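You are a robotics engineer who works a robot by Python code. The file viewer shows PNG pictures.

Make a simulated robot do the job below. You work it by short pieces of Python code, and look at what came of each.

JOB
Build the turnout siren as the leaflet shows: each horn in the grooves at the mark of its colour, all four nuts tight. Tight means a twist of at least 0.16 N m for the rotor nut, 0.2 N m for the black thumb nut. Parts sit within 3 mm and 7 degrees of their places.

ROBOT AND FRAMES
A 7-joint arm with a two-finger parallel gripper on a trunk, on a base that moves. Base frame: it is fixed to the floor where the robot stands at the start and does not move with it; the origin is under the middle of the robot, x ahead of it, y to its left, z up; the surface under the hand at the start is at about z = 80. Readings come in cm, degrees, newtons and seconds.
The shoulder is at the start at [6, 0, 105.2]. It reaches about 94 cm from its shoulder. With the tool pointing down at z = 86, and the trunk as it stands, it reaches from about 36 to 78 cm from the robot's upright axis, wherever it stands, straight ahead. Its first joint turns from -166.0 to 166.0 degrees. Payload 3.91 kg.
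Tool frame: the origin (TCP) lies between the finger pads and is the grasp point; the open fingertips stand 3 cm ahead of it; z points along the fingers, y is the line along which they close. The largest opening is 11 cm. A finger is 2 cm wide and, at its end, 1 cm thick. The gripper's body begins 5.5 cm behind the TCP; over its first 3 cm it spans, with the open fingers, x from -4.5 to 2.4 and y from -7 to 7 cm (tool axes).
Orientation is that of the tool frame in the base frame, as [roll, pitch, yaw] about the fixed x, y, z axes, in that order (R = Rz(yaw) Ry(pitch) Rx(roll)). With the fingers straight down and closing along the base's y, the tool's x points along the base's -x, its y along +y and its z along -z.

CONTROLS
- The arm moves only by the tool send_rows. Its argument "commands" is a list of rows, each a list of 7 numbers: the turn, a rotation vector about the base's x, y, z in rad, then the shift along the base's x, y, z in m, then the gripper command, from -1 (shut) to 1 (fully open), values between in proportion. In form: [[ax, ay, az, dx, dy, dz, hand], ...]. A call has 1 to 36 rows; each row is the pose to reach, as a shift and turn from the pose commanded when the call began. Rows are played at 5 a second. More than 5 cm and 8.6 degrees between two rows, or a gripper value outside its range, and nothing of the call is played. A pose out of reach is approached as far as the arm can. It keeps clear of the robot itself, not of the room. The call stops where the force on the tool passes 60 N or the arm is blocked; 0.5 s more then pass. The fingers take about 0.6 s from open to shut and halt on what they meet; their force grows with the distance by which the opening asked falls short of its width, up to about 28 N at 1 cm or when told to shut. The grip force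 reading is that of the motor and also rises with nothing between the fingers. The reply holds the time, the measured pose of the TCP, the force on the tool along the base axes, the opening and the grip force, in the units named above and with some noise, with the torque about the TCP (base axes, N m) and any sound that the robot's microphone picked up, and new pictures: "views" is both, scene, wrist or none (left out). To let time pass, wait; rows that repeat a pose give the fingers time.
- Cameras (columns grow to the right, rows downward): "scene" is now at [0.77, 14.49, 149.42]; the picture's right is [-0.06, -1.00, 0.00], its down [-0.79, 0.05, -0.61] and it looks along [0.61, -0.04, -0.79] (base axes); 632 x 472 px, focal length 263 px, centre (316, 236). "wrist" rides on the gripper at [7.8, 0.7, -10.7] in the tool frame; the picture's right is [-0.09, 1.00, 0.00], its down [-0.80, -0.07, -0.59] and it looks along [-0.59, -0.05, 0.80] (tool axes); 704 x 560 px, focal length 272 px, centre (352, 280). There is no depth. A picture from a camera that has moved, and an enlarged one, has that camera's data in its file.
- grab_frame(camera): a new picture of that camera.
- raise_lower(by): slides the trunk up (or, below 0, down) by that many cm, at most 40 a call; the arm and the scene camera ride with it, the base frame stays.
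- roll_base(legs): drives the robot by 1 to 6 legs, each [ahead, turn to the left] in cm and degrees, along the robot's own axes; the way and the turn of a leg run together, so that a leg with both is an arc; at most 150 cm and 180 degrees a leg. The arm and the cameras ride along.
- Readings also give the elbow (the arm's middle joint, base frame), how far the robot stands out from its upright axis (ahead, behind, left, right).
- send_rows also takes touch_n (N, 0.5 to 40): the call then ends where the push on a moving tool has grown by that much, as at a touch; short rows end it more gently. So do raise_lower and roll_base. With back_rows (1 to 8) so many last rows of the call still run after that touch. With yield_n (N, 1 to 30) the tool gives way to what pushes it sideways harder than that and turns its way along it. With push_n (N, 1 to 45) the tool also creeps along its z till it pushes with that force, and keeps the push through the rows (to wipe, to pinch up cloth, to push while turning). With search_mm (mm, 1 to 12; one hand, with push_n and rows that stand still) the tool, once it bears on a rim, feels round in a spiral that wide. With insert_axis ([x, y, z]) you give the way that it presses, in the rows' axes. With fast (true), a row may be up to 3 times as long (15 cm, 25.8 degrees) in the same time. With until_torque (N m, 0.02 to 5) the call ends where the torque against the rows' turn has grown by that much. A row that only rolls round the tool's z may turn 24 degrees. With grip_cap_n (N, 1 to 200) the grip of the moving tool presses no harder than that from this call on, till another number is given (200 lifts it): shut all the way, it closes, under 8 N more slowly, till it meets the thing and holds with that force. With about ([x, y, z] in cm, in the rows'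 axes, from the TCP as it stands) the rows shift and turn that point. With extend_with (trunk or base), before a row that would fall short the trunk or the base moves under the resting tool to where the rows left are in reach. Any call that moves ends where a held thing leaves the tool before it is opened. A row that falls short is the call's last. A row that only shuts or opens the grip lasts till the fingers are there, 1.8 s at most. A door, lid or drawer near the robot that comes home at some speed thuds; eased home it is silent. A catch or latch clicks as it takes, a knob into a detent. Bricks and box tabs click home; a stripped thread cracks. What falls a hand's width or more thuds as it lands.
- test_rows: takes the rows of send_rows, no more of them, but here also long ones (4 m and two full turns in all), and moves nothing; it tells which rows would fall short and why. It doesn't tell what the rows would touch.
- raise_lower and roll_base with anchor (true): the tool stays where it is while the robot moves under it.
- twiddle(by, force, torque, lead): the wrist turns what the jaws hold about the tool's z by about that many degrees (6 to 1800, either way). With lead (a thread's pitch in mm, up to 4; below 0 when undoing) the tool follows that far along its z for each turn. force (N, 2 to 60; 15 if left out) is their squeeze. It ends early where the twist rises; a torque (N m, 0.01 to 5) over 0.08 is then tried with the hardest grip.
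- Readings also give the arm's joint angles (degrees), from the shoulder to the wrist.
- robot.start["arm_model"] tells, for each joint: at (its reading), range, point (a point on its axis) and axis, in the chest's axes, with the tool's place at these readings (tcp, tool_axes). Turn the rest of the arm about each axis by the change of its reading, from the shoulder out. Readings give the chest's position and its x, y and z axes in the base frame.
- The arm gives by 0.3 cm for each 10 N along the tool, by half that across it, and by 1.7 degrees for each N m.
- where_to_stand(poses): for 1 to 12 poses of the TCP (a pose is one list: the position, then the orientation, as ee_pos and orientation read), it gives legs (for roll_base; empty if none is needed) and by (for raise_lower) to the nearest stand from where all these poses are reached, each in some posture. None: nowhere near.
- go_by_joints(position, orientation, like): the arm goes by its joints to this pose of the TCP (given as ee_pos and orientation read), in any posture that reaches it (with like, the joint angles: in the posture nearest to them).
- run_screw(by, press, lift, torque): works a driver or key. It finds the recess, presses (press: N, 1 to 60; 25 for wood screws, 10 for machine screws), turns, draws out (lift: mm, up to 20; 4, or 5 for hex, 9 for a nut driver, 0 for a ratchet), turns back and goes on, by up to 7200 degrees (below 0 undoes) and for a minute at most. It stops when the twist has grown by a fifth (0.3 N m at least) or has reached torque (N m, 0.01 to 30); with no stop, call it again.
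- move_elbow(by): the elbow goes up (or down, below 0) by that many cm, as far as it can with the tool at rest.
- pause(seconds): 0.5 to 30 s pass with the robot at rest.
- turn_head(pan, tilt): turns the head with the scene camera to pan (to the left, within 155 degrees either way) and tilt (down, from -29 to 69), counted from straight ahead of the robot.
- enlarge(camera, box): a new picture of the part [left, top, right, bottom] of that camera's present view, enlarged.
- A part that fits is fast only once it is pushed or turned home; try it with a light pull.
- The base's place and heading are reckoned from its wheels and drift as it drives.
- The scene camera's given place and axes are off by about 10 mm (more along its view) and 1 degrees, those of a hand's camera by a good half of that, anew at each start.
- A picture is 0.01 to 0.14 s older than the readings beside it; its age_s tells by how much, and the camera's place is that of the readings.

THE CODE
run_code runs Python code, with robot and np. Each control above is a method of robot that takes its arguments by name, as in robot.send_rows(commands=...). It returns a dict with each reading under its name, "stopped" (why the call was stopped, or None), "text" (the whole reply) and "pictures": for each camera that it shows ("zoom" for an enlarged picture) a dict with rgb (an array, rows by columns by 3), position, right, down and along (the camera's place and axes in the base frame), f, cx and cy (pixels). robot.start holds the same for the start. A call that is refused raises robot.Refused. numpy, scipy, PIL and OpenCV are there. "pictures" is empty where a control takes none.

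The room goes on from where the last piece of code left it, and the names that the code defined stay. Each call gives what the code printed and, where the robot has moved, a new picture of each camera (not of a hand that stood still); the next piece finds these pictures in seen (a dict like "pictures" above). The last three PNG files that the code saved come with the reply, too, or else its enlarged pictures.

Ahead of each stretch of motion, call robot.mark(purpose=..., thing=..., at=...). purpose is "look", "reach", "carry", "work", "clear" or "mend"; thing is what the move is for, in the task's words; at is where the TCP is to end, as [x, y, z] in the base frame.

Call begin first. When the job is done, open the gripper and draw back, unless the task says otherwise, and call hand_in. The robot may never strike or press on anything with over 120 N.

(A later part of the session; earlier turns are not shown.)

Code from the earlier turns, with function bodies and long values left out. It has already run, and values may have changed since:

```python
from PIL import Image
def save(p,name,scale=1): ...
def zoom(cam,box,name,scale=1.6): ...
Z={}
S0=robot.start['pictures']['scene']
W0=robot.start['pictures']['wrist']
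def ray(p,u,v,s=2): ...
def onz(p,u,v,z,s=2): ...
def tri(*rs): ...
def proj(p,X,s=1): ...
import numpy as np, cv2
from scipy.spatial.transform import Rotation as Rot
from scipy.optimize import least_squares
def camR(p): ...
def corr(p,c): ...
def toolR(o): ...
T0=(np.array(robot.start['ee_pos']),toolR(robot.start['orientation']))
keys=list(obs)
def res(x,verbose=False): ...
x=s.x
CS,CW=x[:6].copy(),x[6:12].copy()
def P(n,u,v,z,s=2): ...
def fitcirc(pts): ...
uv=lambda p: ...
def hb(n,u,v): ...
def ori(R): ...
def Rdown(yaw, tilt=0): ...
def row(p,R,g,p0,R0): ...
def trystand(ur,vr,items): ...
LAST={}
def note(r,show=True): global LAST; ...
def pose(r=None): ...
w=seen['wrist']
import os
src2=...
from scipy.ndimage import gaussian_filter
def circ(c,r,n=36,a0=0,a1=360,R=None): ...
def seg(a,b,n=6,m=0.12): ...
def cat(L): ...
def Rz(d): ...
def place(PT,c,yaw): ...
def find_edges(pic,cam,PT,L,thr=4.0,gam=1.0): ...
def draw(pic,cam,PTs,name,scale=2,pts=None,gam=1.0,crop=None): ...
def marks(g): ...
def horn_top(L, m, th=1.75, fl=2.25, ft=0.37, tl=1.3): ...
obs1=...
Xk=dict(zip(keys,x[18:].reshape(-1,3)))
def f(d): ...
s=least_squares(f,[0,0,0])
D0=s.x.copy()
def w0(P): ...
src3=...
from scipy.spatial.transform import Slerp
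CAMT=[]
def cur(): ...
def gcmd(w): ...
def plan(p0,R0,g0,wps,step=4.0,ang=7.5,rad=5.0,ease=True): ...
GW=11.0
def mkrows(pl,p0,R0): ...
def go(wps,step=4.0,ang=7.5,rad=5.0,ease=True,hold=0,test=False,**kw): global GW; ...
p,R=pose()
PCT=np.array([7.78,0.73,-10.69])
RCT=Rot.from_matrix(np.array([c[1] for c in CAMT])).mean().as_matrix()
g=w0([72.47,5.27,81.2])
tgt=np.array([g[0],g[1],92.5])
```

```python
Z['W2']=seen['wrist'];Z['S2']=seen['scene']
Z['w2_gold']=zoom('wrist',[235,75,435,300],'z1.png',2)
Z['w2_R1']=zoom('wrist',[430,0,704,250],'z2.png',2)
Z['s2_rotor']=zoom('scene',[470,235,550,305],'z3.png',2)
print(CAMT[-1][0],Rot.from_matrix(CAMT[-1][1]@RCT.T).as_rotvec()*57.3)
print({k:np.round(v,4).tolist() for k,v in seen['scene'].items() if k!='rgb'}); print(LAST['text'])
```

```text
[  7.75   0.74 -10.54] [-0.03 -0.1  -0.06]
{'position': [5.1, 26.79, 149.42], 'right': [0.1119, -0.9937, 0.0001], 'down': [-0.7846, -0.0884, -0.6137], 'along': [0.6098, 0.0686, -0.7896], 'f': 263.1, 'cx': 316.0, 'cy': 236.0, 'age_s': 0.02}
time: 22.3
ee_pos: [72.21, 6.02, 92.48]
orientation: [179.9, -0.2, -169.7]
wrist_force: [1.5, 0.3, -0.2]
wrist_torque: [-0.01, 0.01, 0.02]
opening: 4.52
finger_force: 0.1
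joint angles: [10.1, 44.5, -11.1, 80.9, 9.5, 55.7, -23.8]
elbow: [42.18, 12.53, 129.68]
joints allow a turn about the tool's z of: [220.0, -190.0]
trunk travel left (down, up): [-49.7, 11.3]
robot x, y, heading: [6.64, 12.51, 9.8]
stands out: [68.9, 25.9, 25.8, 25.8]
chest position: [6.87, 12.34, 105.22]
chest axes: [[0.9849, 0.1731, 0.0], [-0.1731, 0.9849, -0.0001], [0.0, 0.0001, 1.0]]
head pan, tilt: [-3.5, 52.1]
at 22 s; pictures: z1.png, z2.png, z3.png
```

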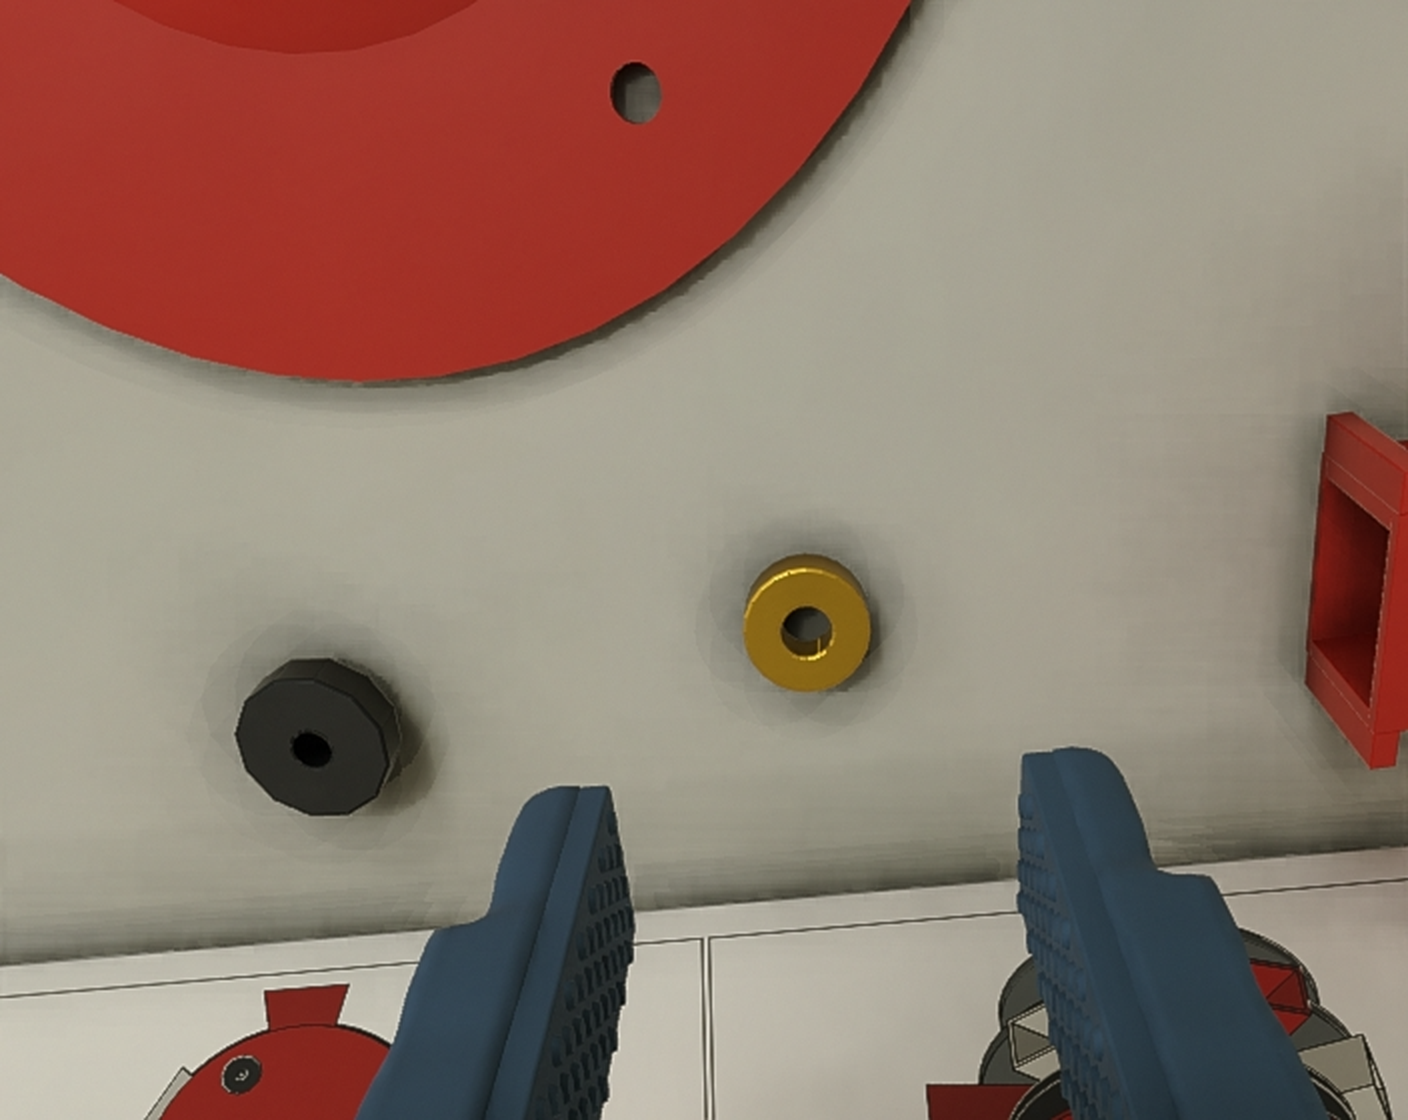

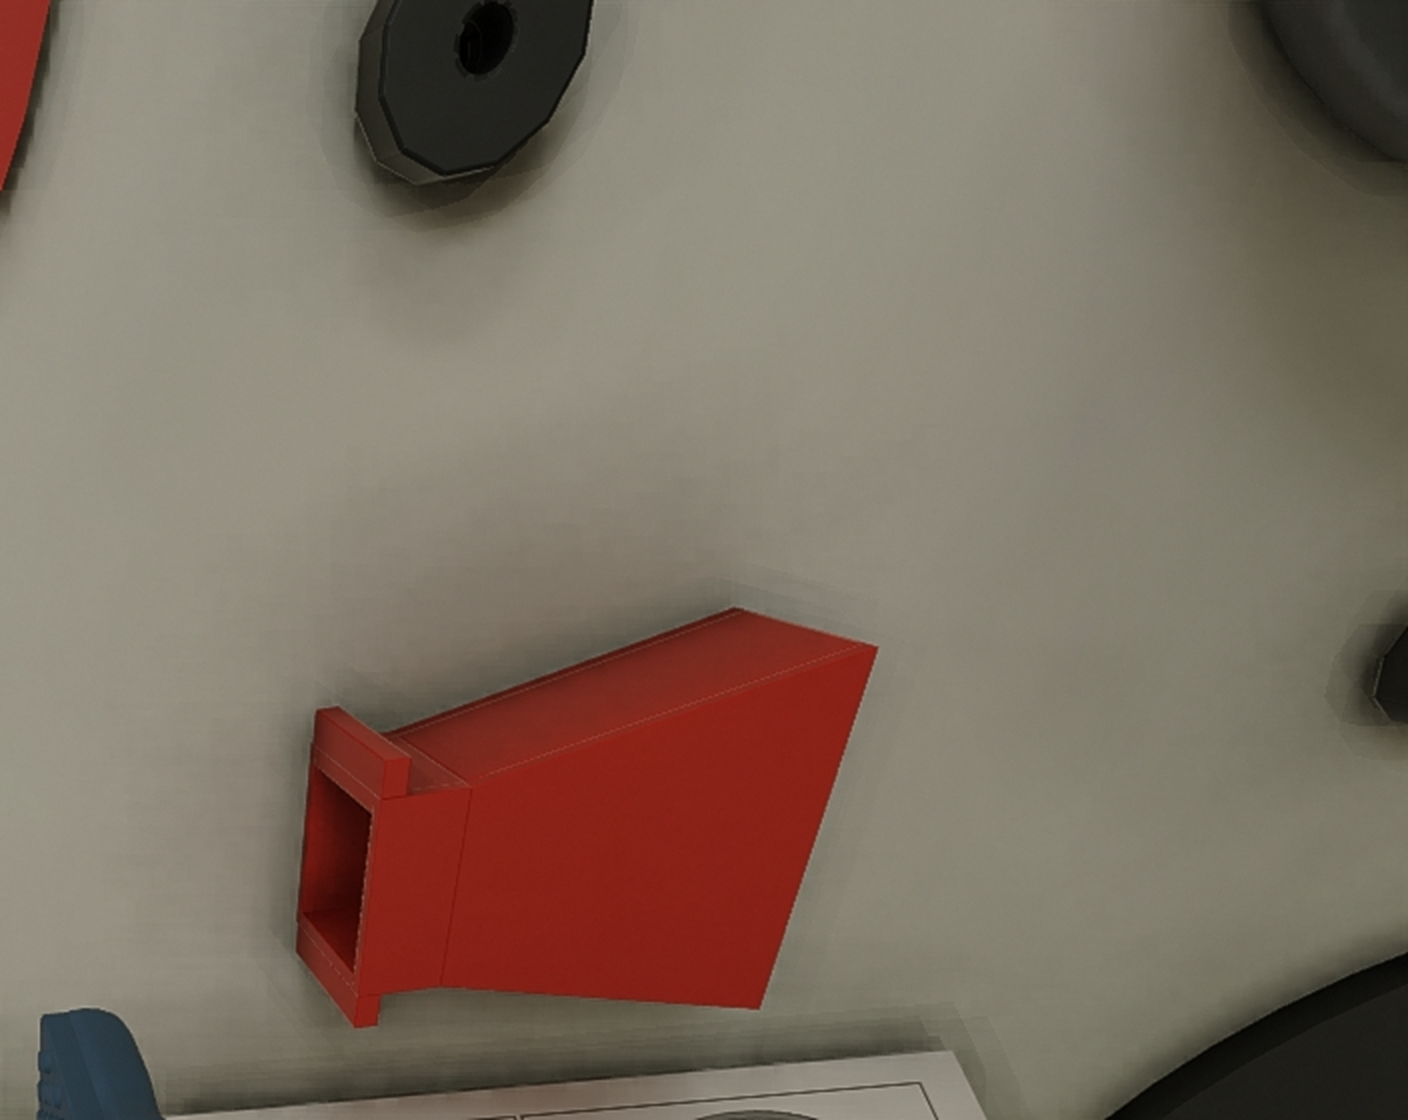

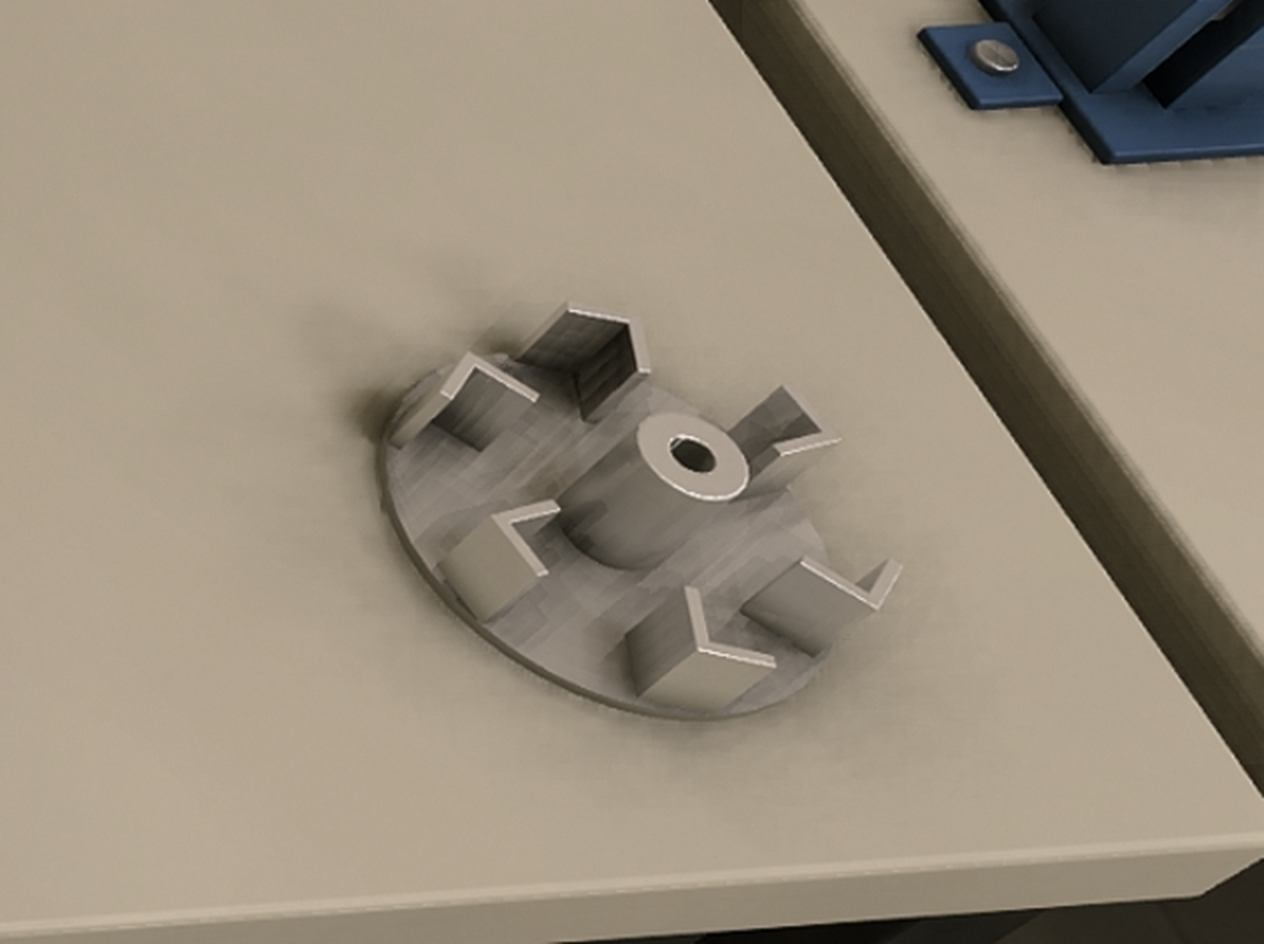

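```python
src4=r'''
def rod_sil(cam,c,r,z0,z1,n=8):
    d=np.array([c[0],c[1]])-cam['position'][:2]; D=np.linalg.norm(d); d/=D; nn=np.array([-d[1],d[0]]); L=[]
    for s in (-1,1):
        q=np.array(c[:2])+s*nn*r*np.sqrt(1-(r/D)**2)-d*r*r/D
        L.append(seg((*q,z0),(*q,z1),n,0.02))
    return cat(L)
def rodxy(p,k):
    a=np.radians(p['syaw'][0]+p['rod'][1]+120*k); return p['sc'][:2]+p['rod'][0]*np.array([np.cos(a),np.sin(a)])
def holes3(c,z,yaw,R,r,ks=(0,1,2)):
    return cat([circ((c[0]+R*np.cos(np.radians(yaw+120*k)),c[1]+R*np.sin(np.radians(yaw+120*k)),z),r,14) for k in ks])
def camof(p,n):
    c=corr(Z[n],p['cs'] if n[0] in 'sS' else p['cw'])
    st=STOP[n]
    if 'n_'+st in p: c=corr(c,p['n_'+st])
    if n in STAND0:
        R=Rz(p['d0'][2]); c=dict(c); c['position']=R@c['position']+[p['d0'][0],p['d0'][1],0]
        for k in('right','down','along'): c[k]=R@c[k]
    return c
def solve(par,free,items,extra,Ls=(8,4,2.5),camf=None,sig=0.5,verbose=True,pics=None):
    camf=camf or camof; pics=pics or Z
    idx={};i=0
    for k in free: idx[k]=slice(i,i+len(par[k])); i+=len(par[k])
    def unpack(x):
        p=dict(par)
        for k in free: p[k]=x[idx[k]]
        return p
    x=np.concatenate([np.array(par[k],float) for k in free])
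    names=sorted({n for it in items for n in it[2]})
    for L in Ls:
        p=unpack(x); cams={n:camf(p,n) for n in names}; E=[]
        for it in items:
            for n in it[2]:
                e,nn,ok=find_edges(pics[n],cams[n],it[1](p,cams[n]),L,**(it[3] if len(it)>3 else {})); E.append((it,n,e,nn,ok))
        def f(x):
            p=unpack(x); cams={n:camf(p,n) for n in names}; r=[]
            for it,n,e,nn,ok in E:
                r.append((((proj(cams[n],it[1](p,cams[n])[0])-e)*nn).sum(1)/sig)[ok])
            r=np.concatenate(r); c=max(1.0,L/3/sig/1.5); r=np.sign(r)*c*np.sqrt(np.log1p((r/c)**2))
            return np.r_[r,extra(p)] if extra else r
        s=least_squares(f,x,x_scale='jac',max_nfev=25); x=s.x
    p=unpack(x); cams={n:camf(p,n) for n in names}
    if verbose:
        out=[]
        for it,n,e,nn,ok in E:
            r=((proj(cams[n],it[1](p,cams[n])[0])-e)*nn).sum(1)[ok]
            out.append('%s/%s %d/%d %.2f'%(it[0],n,(np.abs(r)<1).sum(),len(ok),np.median(np.abs(r)) if len(r) else -1))
        print('; '.join(out))
    try: sd=np.sqrt(np.diag(np.linalg.inv(s.jac.T@s.jac)))
    except Exception: sd=x*0
    return p,{k:sd[idx[k]] for k in free}
'''
exec(src4)
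STOP={};STAND0=set()
for n in Z:
    if n.startswith(('s_','w_')) or n in('S0','W0'): STAND0.add(n); STOP[n]=n[0].lower()+'0'
    else: STOP[n]=n[:2].lower()
A=lambda *a:np.array(a,float)
hp=lambda x,y,d:A(*w0([x,y,0])[:2],d+D0[2])
par=dict(cs=CS.copy(),cw=CW.copy(),d0=D0.copy(),sc=w0([52.04,27.58,86.44]),syaw=A(10.3),mk=A(6.73,9.27,1.27),rod=A(7.45,-30,0.3),shr=A(0.4),
 hz=A(83.8),wL=A(4.9,2.42),rL=A(6.86,2.9),R1=hp(70.73,13.75,103.5),R2=hp(54.42,51.12,-83.9),R3=hp(38.09,46.47,-13.2),W1=hp(42.07,8.57,15),W2=hp(44.87,-2.51,99.1),W3=hp(84.17,53.13,94.6),
 lid=A(*w0([59.82,-2.83,80.66]),42.4+D0[2]),lidg=A(7.47,0.35,9.65),gold=w0([72.47,5.27,81.2]),goldr=A(1.1,0.44),nz=A(81.73),nr=A(0.32,0.42),
 blk1=w0([75.18,-3.13,0])[:2],blk2=w0([60.32,12.33,0])[:2],blk3=w0([65.76,32.04,0])[:2],green=w0([54.96,10.9,0])[:2],fg=A(0.93,2.21,2.5,4.55,-6.21,3.0,0.0))
for st in ('w1','w2','w0'): par['n_'+st]=np.zeros(6)
def mk(p,c): return marks([*p['sc'],p['syaw'][0],*p['mk']])
def hornf(k): return lambda p,c:place(horn_top(*p['wL' if k[0]=='W' else 'rL']),(*p[k][:2],p['hz'][0]),p[k][2])
def nutf(k): return lambda p,c:circ((*p[k],p['nz'][0]),p['nr'][int(k=='green')],14)
def rodsf(p,c): return cat([rod_sil(c,rodxy(p,k),p['rod'][2],p['sc'][2]+3.5,p['sc'][2]+7) for k in range(3)]+[rod_sil(c,p['sc'],p['shr'][0],p['sc'][2]+4.3,p['sc'][2]+5.2,4)])
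items=[('marks',mk,['s_base','w_base','s1_base','w1_base']),('rods',rodsf,['s_base','w_base','s1_base','w1_base']),
 ('R1',hornf('R1'),['s_mid','s1_mid','w2_R1']),('R2',hornf('R2'),['s_left2','s1_left2']),('R3',hornf('R3'),['s_left2','s1_left2']),
 ('W1',hornf('W1'),['s_mid','s1_mid','w_wh','w1_wh']),('W2',hornf('W2'),['s_mid','s1_mid','w_wh','w1_wh']),('W3',hornf('W3'),['s_left','s1_left']),
 ('lidh',lambda p,c:holes3(p['lid'],p['lid'][2],p['lid'][3],*p['lidg'][:2]),['s_mid','s1_mid','w_lid','w1_lid','w2_gold']),
 ('lid',lambda p,c:circ(p['lid'][:3],p['lidg'][2],40),['s_mid','s1_mid','w_lid','w1_lid','w2_gold']),
 ('gold',lambda p,c:cat([circ(p['gold'],p['goldr'][1],14),circ(p['gold'],p['goldr'][0],12,-60,60)]),['s_mid','s1_mid','w_lid','w1_lid','w2_gold']),
 ('blk1',nutf('blk1'),['s_mid','s1_mid','w_lid','w1_lid','w2_gold'],dict(gam=0.6)),('blk2',nutf('blk2'),['s_mid','s1_mid','w2_R1'],dict(gam=0.6)),('blk3',nutf('blk3'),['s1_base','w_base','w1_base'],dict(gam=0.6)),('green',nutf('green'),['s_mid','s1_mid','w_lid','w1_lid'])]
def toolof(n):
    R=camR(Z[n])@RCT.T; return np.array(Z[n]['position'])-R@PCT,R
def extra(p):
    r=[p['cs']/[.7,.7,1.2,.8,.8,.8],p['cw']/[.4,.4,.7,.5,.5,.5],p['d0']/[1,1,1]]
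    for k in p:
        if k.startswith('n_'): r.append(p[k]/[.03,.03,.03,.04,.04,.04])
    w,a,b,c,d,zt,ins=p['fg']
    def add(n,tn,P,u,v,sig,s=2):
        tp,tR=toolof(tn); cam=corr(Z[n],p['cs'] if n[0] in 'sS' else p['cw']); r.append((proj(cam,tp+tR@np.array(P),s)-[u,v])/sig)
    h=5.505+ins;h2=2.26+ins
    for P,u,v in [((w,-h,zt),840,807),((-w,-h,zt),810,742),((w,h,zt),244,833),((a,c,d),411,446),((a,b,d),538,441),((a,-c,d),974,424)]: add('s_fing','W0',P,u,v,3)
    for P,u,v in [((w,-h,zt),261,438),((-w,-h,zt),297,549),((w,h,zt),1059,378),((-w,h,zt),1041,497),((a,-b,d),258,892),((a,b,d),1051,851)]: add('w_fing','W0',P,u,v,2)
    add('W0','W0',(a,-c,d),182.5,353.5,1.5,1);add('W0','W0',(a,c,d),542.5,335.5,1.5,1)
    add('w2_gold','W2',(w,-h2,zt),609,786,3);add('w2_gold','W2',(w,h2,zt),1023,755,3)
    r.append([(zt-3)/0.1,ins/0.1])
    return np.concatenate(r)
import time; t0=time.time()
par,sd=solve(par,list(par),items,extra,Ls=(7,3.5,2))
print(time.time()-t0)
for k in par: print(k,np.round(par[k],3).tolist(),'+-',sd[k])
```

```text
marks/s_base 113/120 0.09; marks/w_base 88/120 0.13; marks/s1_base 114/120 0.07; marks/w1_base 90/120 0.11; rods/s_base 56/56 0.12; rods/w_base 35/56 0.16; rods/s1_base 54/56 0.20; rods/w1_base 39/56 0.15; R1/s_mid 27/30 0.36; R1/s1_mid 28/30 0.21; R1/w2_R1 20/30 0.39; R2/s_left2 29/30 0.22; R2/s1_left2 30/30 0.27; R3/s_left2 25/30 0.34; R3/s1_left2 25/30 0.29; W1/s_mid 24/30 0.12; W1/s1_mid 23/30 0.36; W1/w_wh 20/30 0.54; W1/w1_wh 19/30 0.60; W2/s_mid 28/30 0.18; W2/s1_mid 29/30 0.33; W2/w_wh 24/30 0.19; W2/w1_wh 24/30 0.23; W3/s_left 24/30 0.18; W3/s1_left 30/30 0.19; lidh/s_mid 42/42 0.15; lidh/s1_mid 42/42 0.15; lidh/w_lid 42/42 0.13; lidh/w1_lid 42/42 0.10; lidh/w2_gold 13/42 0.38; lid/s_mid 32/40 0.15; lid/s1_mid 36/40 0.07; lid/w_lid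 30/40 0.15; lid/w1_lid 30/40 0.19; lid/w2_gold 10/40 0.21; gold/s_mid 26/26 0.13; gold/s1_mid 25/26 0.12; gold/w_lid 26/26 0.05; gold/w1_lid 26/26 0.06; gold/w2_gold 26/26 0.28; blk1/s_mid 14/14 0.22; blk1/s1_mid 14/14 0.32; blk1/w_lid 14/14 0.10; blk1/w1_lid 14/14 0.09; blk1/w2_gold 14/14 0.39; blk2/s_mid 14/14 0.09; blk2/s1_mid 14/14 0.13; blk2/w2_R1 7/14 0.60; blk3/s1_base 14/14 0.09; blk3/w_base 14/14 0.24; blk3/w1_base 14/14 0.09; green/s_mid 14/14 0.10; green/s1_mid 14/14 0.10; green/w_lid 14/14 0.11; green/w1_lid 14/14 0.09
207.04955554008484
cs [0.676, -0.527, 0.691, 0.274, 0.625, 0.154] +- [0.06 0.07 0.13 0.02 0.04 0.05]
cw [-0.31, 0.251, -0.288, 0.053, -0.167, -0.323] +- [0.01 0.06 0.1  0.03 0.05 0.06]
d0 [-0.242, -0.08, 0.217] +- [0.03 0.03 0.01]
sc [51.905, 28.671, 85.941] +- [0.05 0.03 0.12]
syaw [10.334] +- [0.07]
mk [6.847, 9.465, 1.309] +- [0.01 0.01 0.  ]
rod [7.656, -29.986, 0.3] +- [0.01 0.03 0.  ]
shr [0.397] +- [0.]
hz [83.3] +- [0.12]
wL [5.055, 2.488] +- [0.01 0.01]
rL [7.147, 2.937] +- [0.01 0.01]
R1 [71.174, 14.627, 103.521] +- [0.05 0.03 0.18]
R2 [54.209, 52.786, -83.252] +- [0.07 0.05 0.24]
R3 [37.413, 47.892, -12.683] +- [0.07 0.06 0.22]
W1 [41.801, 9.133, 15.88] +- [0.05 0.03 0.14]
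W2 [44.804, -2.13, 99.916] +- [0.05 0.02 0.13]
W3 [84.659, 55.052, 95.312] +- [0.08 0.07 0.3 ]
lid [60.02, -2.341, 80.102, 42.599] +- [0.05 0.02 0.12 0.07]
lidg [7.648, 0.352, 9.847] +- [0.01 0.   0.01]
gold [73.097, 6.031, 80.472] +- [0.05 0.03 0.12]
goldr [1.092, 0.426] +- [0.01 0.  ]
nz [81.139] +- [0.12]
nr [0.314, 0.429] +- [0. 0.]
blk1 [75.84, -2.57] +- [0.05 0.03]
blk2 [60.518, 13.146] +- [0.04 0.02]
blk3 [65.952, 33.35] +- [0.05 0.04]
green [55.012, 11.665] +- [0.04 0.02]
fg [0.949, 2.305, 2.54, 4.627, -6.432, 3.014, 0.116] +- [0.01 0.05 0.02 0.03 0.11 0.1  0.02]
n_w1 [0.002, -0.03, -0.039, 0.008, -0.004, -0.062] +- [0.02 0.02 0.02 0.03 0.03 0.03]
n_w2 [0.005, 0.095, 0.039, -0.062, 0.009, 0.041] +- [0.02 0.02 0.03 0.04 0.03 0.03]
n_w0 [-0.009, -0.029, -0.009, 0.041, -0.007, 0.02] +- [0.02 0.02 0.02 0.03 0.03 0.03]
at 22 s; pictures: none, as the robot has not moved
```

```python
src5=r'''
def Rz(d):
    a=np.radians(float(d));c,s=np.cos(a),np.sin(a); return np.array([[c,-s,0],[s,c,0],[0,0,1.]])
def Rv(v):
    return cv2.Rodrigues(np.radians(np.asarray(v,float)))[0]
def camR(p):
    R=np.stack([p['right'],p['down'],p['along']],1); return 1.5*R-0.5*R@R.T@R
def corr(p,c):
    R=camR(p); q=dict(p)
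    q['position']=np.array(p['position'],float)+R@c[:3]
    q['right'],q['down'],q['along']=(R@Rv(c[3:6])).T
    return q
class Rec(dict):
    def __init__(s,d): super().__init__(d); s.used=set()
    def __getitem__(s,k): s.used.add(k); return dict.__getitem__(s,k)
def solve(par,free,items,extra=None,Ls=(8,4,2.5),camf=None,sig=0.5,verbose=True,pics=None,iters=5):
    camf=camf or camof; pics=pics or Z
    par={k:np.array(v,float) for k,v in par.items()}
    idx={};N=0
    for k in free: idx[k]=N; N+=len(par[k])
    def jac(fn):
        rec=Rec(par); r0=fn(rec); J=np.zeros((len(r0),N))
        for k in rec.used:
            if k in idx:
                for i in range(len(par[k])):
                    old=par[k][i]; par[k][i]=old+1e-4; J[:,idx[k]+i]=(fn(par)-r0)/1e-4; par[k][i]=old
        return r0,J
    for L in Ls:
        blocks=[]
        for it in items:
            for n in it[2]:
                cam=camf(par,n); e,nn,ok=find_edges(pics[n],cam,it[1](par,cam),L,**(it[3] if len(it)>3 else {}))
                if ok.sum()==0: continue
                def fn(p,it=it,n=n,e=e,nn=nn,ok=ok,c0=cam):
                    cam=camf(p,n); return (((proj(cam,it[1](p,cam)[0])-e)*nn).sum(1)/sig)[ok]
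                blocks.append((it[0],n,len(ok),fn,*jac(fn)))
        r0=np.concatenate([b[4] for b in blocks]);J=np.vstack([b[5] for b in blocks])
        re,Je=jac(extra) if extra else (np.zeros(0),np.zeros((0,N)))
        dx=np.zeros(N)
        for i in range(30):
            c=max(1.0,L/2/sig*0.85**i)
            r=r0+J@dx; w=1/(1+(r/c)**2)
            H=J.T@(J*w[:,None])+Je.T@Je+1e-6*np.eye(N)
            dx=-np.linalg.solve(H,J.T@(w*r0)+Je.T@re)
        for k in free: par[k]=par[k]+dx[idx[k]:idx[k]+len(par[k])]
    if verbose:
        out=[]
        for b in blocks:
            r=np.abs(b[3](par))*sig; out.append('%s/%s %d/%d/%d %.2f'%(b[0],b[1],(r<1).sum(),len(r),b[2],np.median(r)))
        print('; '.join(out))
    sd=np.sqrt(np.diag(np.linalg.inv(H)))
    return par,{k:sd[idx[k]:idx[k]+len(par[k])] for k in free}
'''
exec(src5)
t0=time.time()
par,sd=solve(par,list(par),items,extra,Ls=(12,7,4,2.5,2))
print(time.time()-t0)
for k in par: print(k,np.round(par[k],3).tolist(),'+-',sd[k])
print(extra(par))
for n,nm in (('w2_gold','z1.png'),('w2_R1','z2.png'),('w1_wh','z3.png')):
    c=camof(par,n); draw(Z[n],c,[it[1](par,c) for it in items],nm)
```

```text
marks/s_base 114/115/120 0.10; marks/w_base 88/91/120 0.13; marks/s1_base 114/114/120 0.08; marks/w1_base 91/91/120 0.11; rods/s_base 56/56/56 0.13; rods/w_base 27/39/56 0.21; rods/s1_base 52/56/56 0.22; rods/w1_base 39/40/56 0.19; R1/s_mid 27/29/30 0.31; R1/s1_mid 28/29/30 0.18; R1/w2_R1 20/27/30 0.36; R2/s_left2 30/30/30 0.21; R2/s1_left2 30/30/30 0.26; R3/s_left2 25/28/30 0.33; R3/s1_left2 26/29/30 0.34; W1/s_mid 23/24/30 0.10; W1/s1_mid 24/30/30 0.31; W1/w_wh 19/29/30 0.47; W1/w1_wh 20/29/30 0.50; W2/s_mid 28/30/30 0.18; W2/s1_mid 30/30/30 0.31; W2/w_wh 24/28/30 0.18; W2/w1_wh 24/28/30 0.26; W3/s_left 25/25/30 0.12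; W3/s1_left 30/30/30 0.16; lidh/s_mid 42/42/42 0.14; lidh/s1_mid 42/42/42 0.16; lidh/w_lid 42/42/42 0.12; lidh/w1_lid 42/42/42 0.11; lidh/w2_gold 13/14/42 0.40; lid/s_mid 35/38/40 0.13; lid/s1_mid 36/38/40 0.07; lid/w_lid 30/36/40 0.15; lid/w1_lid 30/37/40 0.18; lid/w2_gold 10/10/40 0.20; gold/s_mid 26/26/26 0.12; gold/s1_mid 25/26/26 0.11; gold/w_lid 26/26/26 0.05; gold/w1_lid 26/26/26 0.06; gold/w2_gold 26/26/26 0.29; blk1/s_mid 14/14/14 0.23; blk1/s1_mid 14/14/14 0.32; blk1/w_lid 14/14/14 0.11; blk1/w1_lid 14/14/14 0.08; blk1/w2_gold 14/14/14 0.38; blk2/s_mid 14/14/14 0.08; blk2/s1_mid 14/14/14 0.13; blk2/w2_R1 7/11/14 0.60; blk3/s1_base 14/14/14 0.09; blk3/w_base 14/14/14 0.23; blk3/w1_base 14/14/14 0.09; green/s_mid 14/14/14 0.09; green/s1_mid 14/14/14 0.10; green/w_lid 14/14/14 0.11; green/w1_lid 14/14/14 0.09
6.258584260940552
cs [0.679, -0.523, 0.699, 0.277, 0.626, 0.149] +- [0.06 0.07 0.12 0.02 0.04 0.05]
cw [-0.311, 0.249, -0.289, 0.047, -0.163, -0.327] +- [0.01 0.06 0.1  0.03 0.05 0.06]
d0 [-0.239, -0.078, 0.217] +- [0.03 0.03 0.01]
sc [51.905, 28.666, 85.945] +- [0.05 0.03 0.12]
syaw [10.339] +- [0.07]
mk [6.846, 9.464, 1.309] +- [0.01 0.01 0.  ]
rod [7.655, -29.991, 0.3] +- [0.01 0.03 0.  ]
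shr [-0.001] +- [0.01]
hz [83.306] +- [0.12]
wL [5.052, 2.487] +- [0.01 0.  ]
rL [7.143, 2.937] +- [0.01 0.01]
R1 [71.172, 14.63, 103.537] +- [0.05 0.03 0.16]
R2 [54.205, 52.776, -83.262] +- [0.07 0.05 0.21]
R3 [37.411, 47.878, -12.633] +- [0.07 0.05 0.21]
W1 [41.808, 9.12, 15.986] +- [0.05 0.02 0.13]
W2 [44.801, -2.131, 99.883] +- [0.05 0.02 0.12]
W3 [84.641, 55.048, 95.219] +- [0.08 0.07 0.26]
lid [60.023, -2.34, 80.106, 42.605] +- [0.05 0.02 0.12 0.07]
lidg [7.648, 0.352, 9.846] +- [0.01 0.   0.01]
gold [73.096, 6.032, 80.478] +- [0.05 0.03 0.12]
goldr [1.092, 0.426] +- [0.01 0.  ]
nz [81.144] +- [0.12]
nr [0.314, 0.429] +- [0. 0.]
blk1 [75.841, -2.568] +- [0.05 0.03]
blk2 [60.518, 13.145] +- [0.04 0.02]
blk3 [65.949, 33.347] +- [0.05 0.04]
green [55.013, 11.663] +- [0.04 0.02]
fg [0.949, 2.306, 2.54, 4.627, -6.432, 3.014, 0.116] +- [0.01 0.05 0.02 0.03 0.11 0.1  0.02]
n_w1 [0.005, -0.03, -0.038, 0.008, -0.006, -0.064] +- [0.02 0.02 0.02 0.03 0.03 0.03]
n_w2 [0.002, 0.096, 0.037, -0.062, 0.014, 0.043] +- [0.02 0.02 0.03 0.04 0.03 0.03]
n_w0 [-0.009, -0.031, -0.009, 0.041, -0.009, 0.019] +- [0.02 0.02 0.02 0.03 0.03 0.03]
[ 0.97 -0.75  0.58  0.35  0.78  0.19 -0.78  0.62 -0.41  0.09 -0.33 -0.65 -0.24 -0.08  0.22  0.15 -0.99 -1.26  0.2  -0.16 -1.59  0.08  3.2   1.25 -1.56  0.35
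  1.07 -0.3  -1.04 -0.31  1.04 -0.23  0.47 -0.39 -0.22 -0.18 -1.02  0.09 -0.23 -0.18 -0.35  0.18 -0.29  0.16 -0.12  0.44 -0.05  0.06 -0.31 -0.04 -0.17 -0.29
 -0.14 -0.03 -0.25  0.03 -0.01  0.13  0.23 -0.14 -0.02 -0.56  0.1   0.37 -0.07  0.14  1.16]
at 22 s; pictures: z1.png, z2.png, z3.png
```

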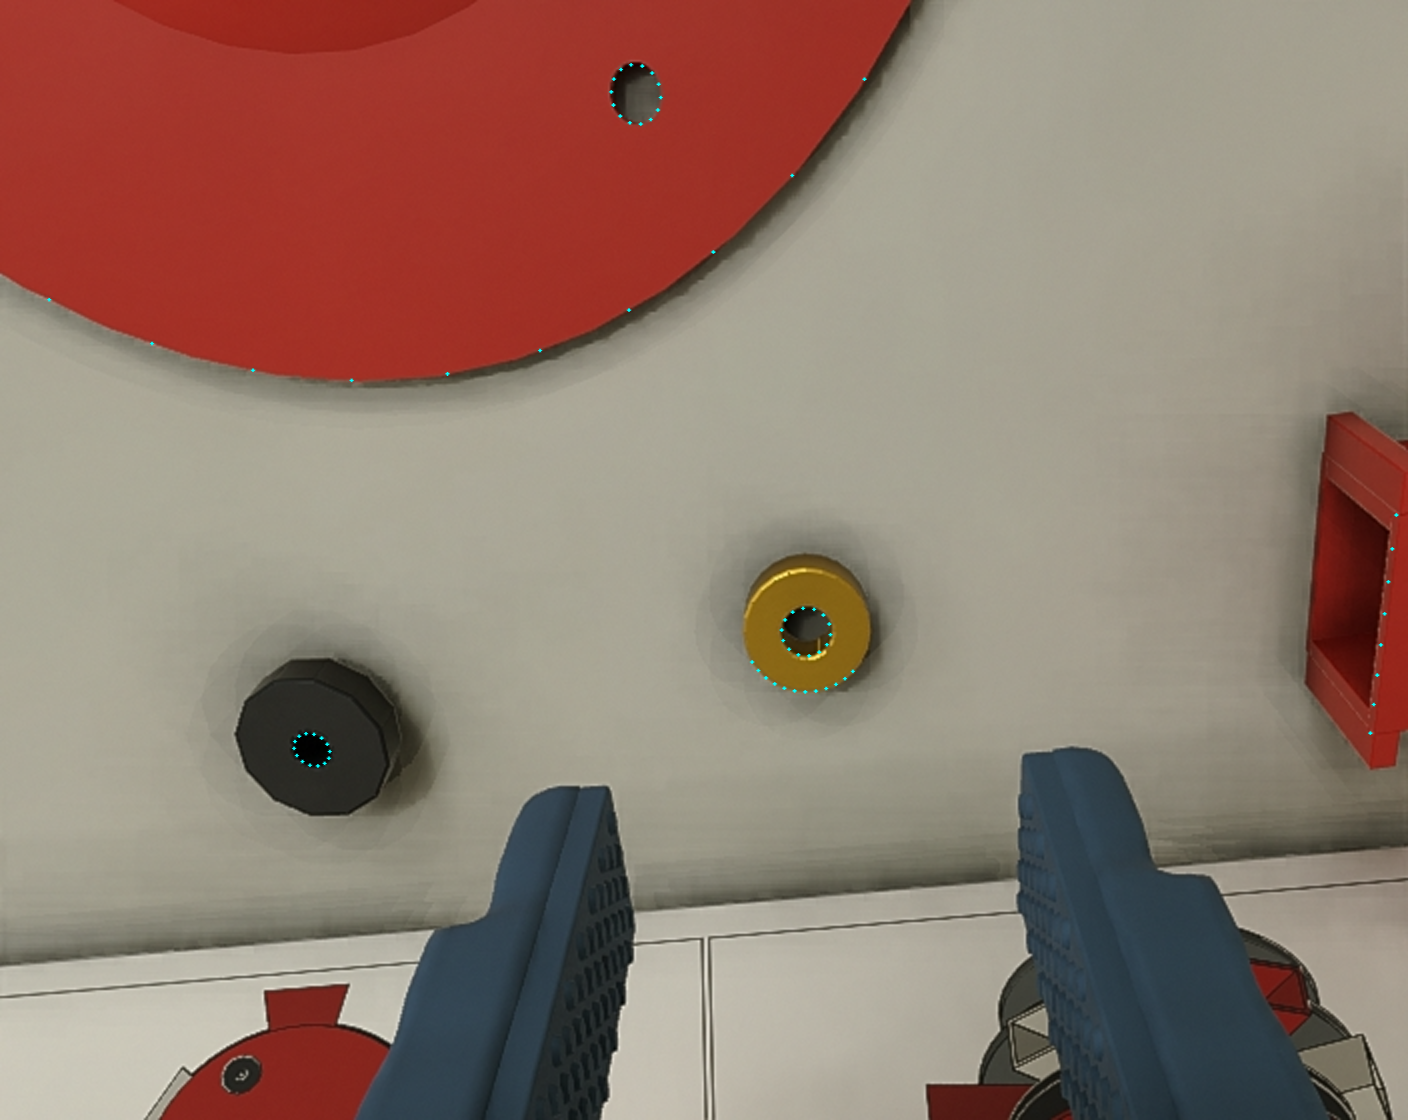

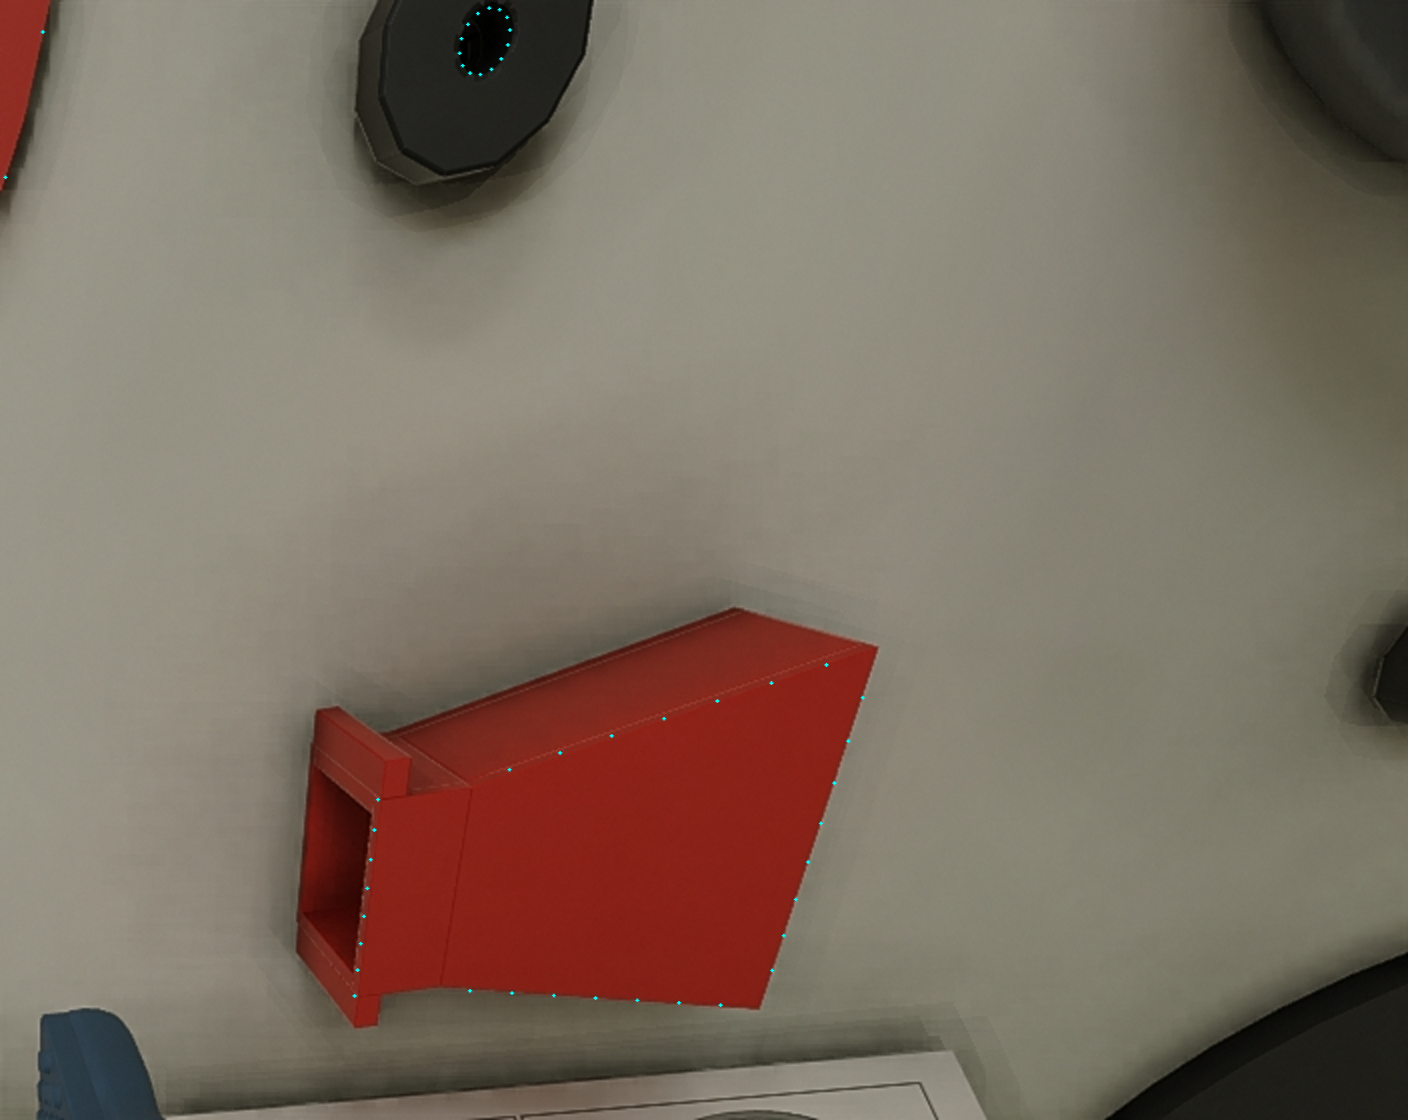

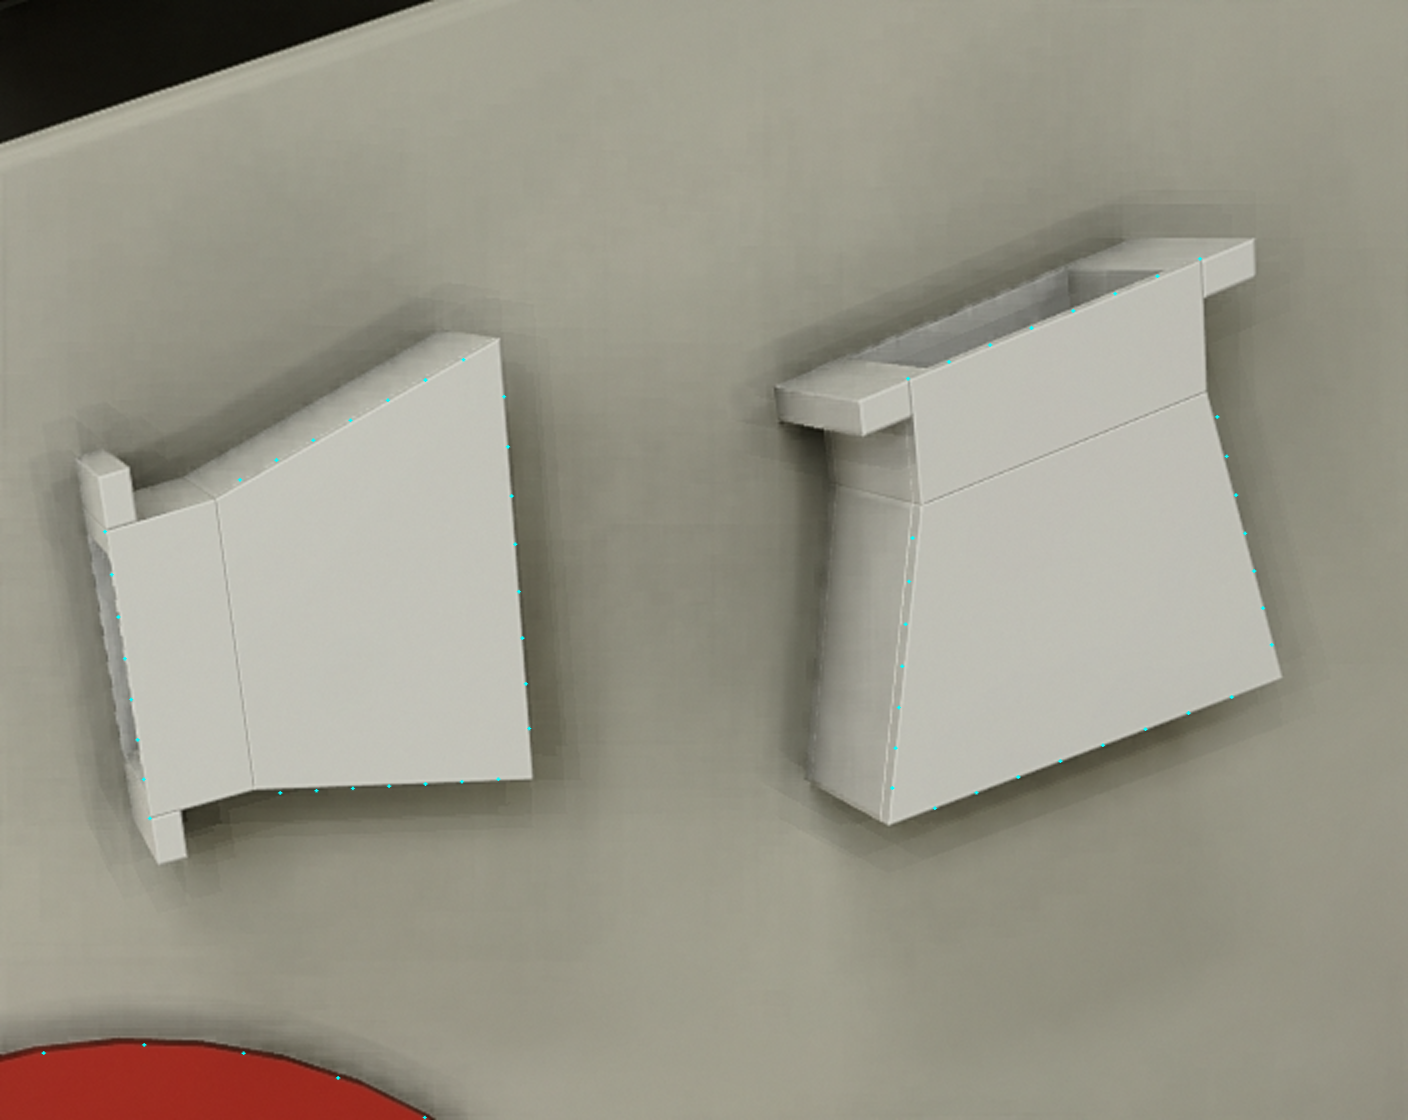

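```python
par['shr']=A(0.4); par['hg']=A(1.7,1.4)
def hornf(k): return lambda p,c:place(horn_top(*p['wL' if k[0]=='W' else 'rL'],th=p['hg'][0],tl=p['hg'][1]),(*p[k][:2],p['hz'][0]),p[k][2])
items=[(it[0],hornf(it[0]),*it[2:]) if it[0] in('R1','R2','R3','W1','W2','W3') else it for it in items]
def rodsf(p,c): return cat([rod_sil(c,rodxy(p,k),p['rod'][2],p['sc'][2]+3.5,p['sc'][2]+7) for k in range(3)])
items[1]=('rods',rodsf,items[1][2])
free=[k for k in par if k not in('shr','hg')]
def P(n,u,v,z,s=2): return onz(camof(par,n),u,v,z,s)
def zat(n,u,v,xy,s=2):
    o,d=ray(camof(par,n),u,v,s); t=(np.array(xy[:2])-o[:2])@d[:2]/(d[:2]@d[:2]); X=o+t*d
    return X[2].round(3),np.linalg.norm(X[:2]-xy[:2]).round(3)
def loc(k,X): return Rz(-par[k][2])@(X-[*par[k][:2],0])
hz=par['hz'][0]
for uvv in [(384,762),(409,757),(408,795),(471,787),(877,647),(760,1009),(441,987),(378,1025),(356,1028)]: print(uvv,loc('R1',P('w2_R1',*uvv,hz)))
for uvv in [(861,403),(864,434),(920,504),(1207,393),(1254,239),(1254,274),(1281,677),(889,825)]: print('W',uvv,loc('W1',P('w1_wh',*uvv,hz)))
print('table',zat('w2_R1',317,709,P('w2_R1',384,762,hz)),zat('w2_R1',297,950,P('w2_R1',356,1028,hz)),zat('w2_R1',735,607,P('w2_R1',877,647,hz)),zat('s1_mid',141,246,P('s1_mid',147,184,hz)),zat('s1_mid',428,901,P('s1_mid',449,851,hz)))
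gd=par['gold'];c=camof(par,'w2_gold');d=gd[:2]-c['position'][:2];d/=np.linalg.norm(d)
print('gold bottom',zat('w2_gold',807,553,gd[:2]-d*1.1))
sc=par['sc']
print('shaft top',zat('s1_base',632,350,sc),zat('w_base',1305,677,sc),'rod top',zat('s1_base',845,499,rodxy(par,2)),zat('w_base',1379,401,rodxy(par,2)),zat('w_base',1093,1060,rodxy(par,0)))
T=lambda *o:tri(*[ray(camof(par,n),u,v) for n,u,v in o])
print('hub',T(('w_rotor',604,661),('s2_rotor',692,455)))
for a,b in [((567,289),(698,650)),((294,434),(878,608)),((905,507),(494,516)),((693,945),(631,321)),((947,826),(472,354)),((592,416),(692,589)),((416,512),(803,560)),((806,546),(557,506))]:
    print('vane',T(('w_rotor',*a),('s2_rotor',*b)))
print('disc',T(('w_rotor',643,245),('s2_rotor',641,696)))
```

```text
(384, 762) [ 0.02  2.29 83.31]
(409, 757) [ 0.4   2.31 83.31]
(408, 795) [ 0.47  1.72 83.31]
(471, 787) [ 1.44  1.7  83.31]
(877, 647) [ 7.1   2.95 83.31]
(760, 1009) [ 7.15 -2.97 83.31]
(441, 987) [ 1.49 -1.75 83.31]
(378, 1025) [ 0.48 -2.34 83.31]
(356, 1028) [ 0.09 -2.35 83.31]
W (861, 403) [ 0.05 -2.28 83.31]
W (864, 434) [ 0.4  -2.29 83.31]
W (920, 504) [ 1.4  -1.71 83.31]
W (1207, 393) [ 1.45  1.73 83.31]
W (1254, 239) [ 0.02  2.32 83.31]
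W (1254, 274) [ 0.39  2.31 83.31]
W (1281, 677) [ 5.03  2.5  83.31]
W (889, 825) [ 5.05 -2.49 83.31]
table (np.float64(79.861), np.float64(0.043)) (np.float64(79.742), np.float64(0.019)) (np.float64(79.711), np.float64(0.008)) (np.float64(79.943), np.float64(0.131)) (np.float64(80.043), np.float64(0.018))
gold bottom (np.float64(79.626), np.float64(0.034))
shaft top (np.float64(91.691), np.float64(0.028)) (np.float64(91.681), np.float64(0.037)) rod top (np.float64(94.568), np.float64(0.022)) (np.float64(94.515), np.float64(0.023)) (np.float64(94.468), np.float64(0.057))
hub (array([ 51.76, -27.8 ,  83.24]), [0.0, 0.0])
vane (array([ 47.52, -27.06,  82.18]), [0.01, 0.01])
vane (array([ 48.9 , -31.14,  82.3 ]), [0.02, 0.02])
vane (array([ 50.43, -23.77,  82.2 ]), [0.02, 0.02])
vane (array([ 56.35, -28.97,  81.73]), [0.03, 0.03])
vane (array([ 54.65, -24.58,  82.29]), [0.02, 0.02])
vane (array([ 48.98, -27.33,  82.28]), [0.05, 0.05])
vane (array([ 49.99, -30.05,  82.23]), [0.02, 0.02])
vane (array([ 50.8 , -25.19,  82.25]), [0.02, 0.02])
disc (array([ 47.46, -26.94,  80.22]), [0.04, 0.04])
at 22 s; pictures: none, as the robot has not moved
```

```python
par['hg']=A(1.71,1.43)
gd=par['gold']
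robot.mark(purpose='reach',thing='brass washer',at=[float(gd[0]),float(gd[1]),83.0])
go([([gd[0],gd[1],87.5],Rdown(10),3.8),([gd[0],gd[1],83.05],Rdown(10),3.6)],step=2.5,rad=2)
```

```text
t 24.3 stopped: None pos [73.14, 5.82, 83.21] ori [-179.8, -0.2, -170.2] F [-1.1, 0.6, -0.2] T [0.02, 0.02, 0.0] open 3.59 ff 0.1
   > joints allow a turn about the tool's z of: [230.0, -190.0]
   at [73.11  5.98 83.25] err [ 0.01 -0.05  0.2 ] rot err [-0.13  0.   -0.16] j [10.9, 53.6, -9.8, 79.9, 10.4, 47.4, -23.7] rows 6
at 24 s; pictures: scene, wrist
```

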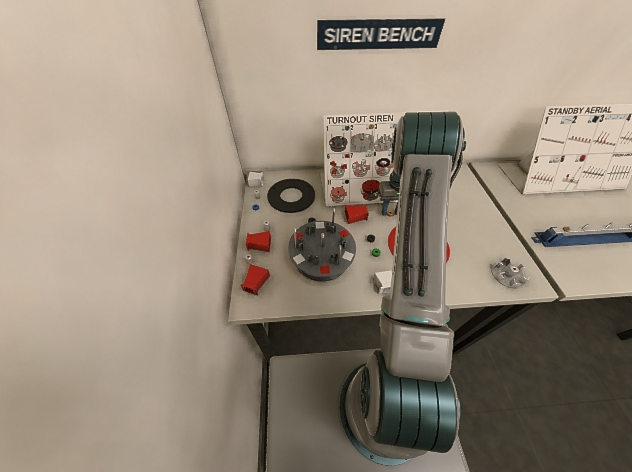

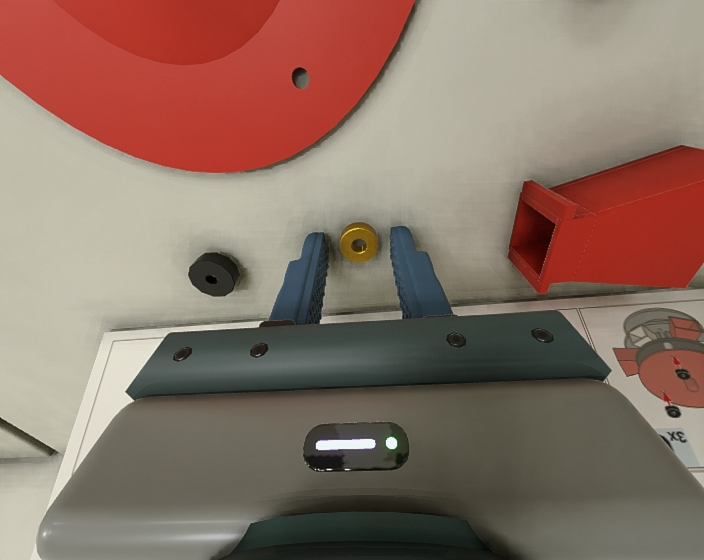

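```python
def addpic(name,cam,box,out=None,scale=2):
    Z[name]=robot.enlarge(camera=cam,box=box)['pictures']['zoom']; st=name.split('_')[0]; STOP[name]=st
    if cam=='wrist' and 'n_'+st not in par: par['n_'+st]=np.zeros(6)
    if out: save(Z[name],out,scale)
    return Z[name]
def use(n,*ks):
    for it in items:
        if it[0] in ks and n not in it[2]: it[2].append(n)
addpic('w3_gold','wrist',[285,180,435,300],'z1.png'); addpic('w3_l','wrist',[130,50,430,300]); addpic('w3_r','wrist',[480,120,704,310])
use('w3_gold','gold');use('w3_l','lid','lidh','blk1');use('w3_r','R1')
free=[k for k in par if k not in('shr',)]
par,sd=solve(par,free,items,extra,Ls=(10,5,3,2),verbose=False)
for k in ('cs','cw','sc','hz','gold','goldr','nz','hg','fg','n_w1','n_w2','n_w3'): print(k,np.round(par[k],3).tolist(),'+-',sd[k])
c=camof(par,'w3_gold'); draw(Z['w3_gold'],c,[circ(par['gold'],1.1),circ(par['gold'],0.43),circ(par['gold']-[0,0,0.75],1.1)],'z1.png')
```

```text
cs [0.773, -0.619, 1.019, 0.262, 0.649, 0.183] +- [0.06 0.07 0.12 0.02 0.04 0.05]
cw [-0.298, 0.243, -0.196, 0.073, -0.208, -0.314] +- [0.01 0.06 0.1  0.03 0.05 0.05]
sc [51.944, 28.561, 86.05] +- [0.05 0.03 0.11]
hz [83.4] +- [0.14]
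gold [72.968, 6.011, 80.641] +- [0.04 0.02 0.12]
goldr [1.097, 0.439] +- [0. 0.]
nz [81.261] +- [0.11]
hg [-4.64, 79.583] +- [837.53 993.36]
fg [0.945, 2.317, 2.513, 4.587, -6.402, 3.012, 0.09] +- [0.01 0.05 0.02 0.03 0.11 0.1  0.02]
n_w1 [0.063, -0.015, -0.019, -0.006, 0.027, -0.026] +- [0.02 0.02 0.02 0.03 0.03 0.02]
n_w2 [0.006, 0.055, -0.016, -0.033, -0.021, 0.036] +- [0.02 0.02 0.02 0.04 0.03 0.03]
n_w3 [0.019, -0.003, 0.051, 0.001, 0.01, -0.053] +- [0.02 0.02 0.02 0.04 0.03 0.03]
at 24 s; pictures: z1.png
```

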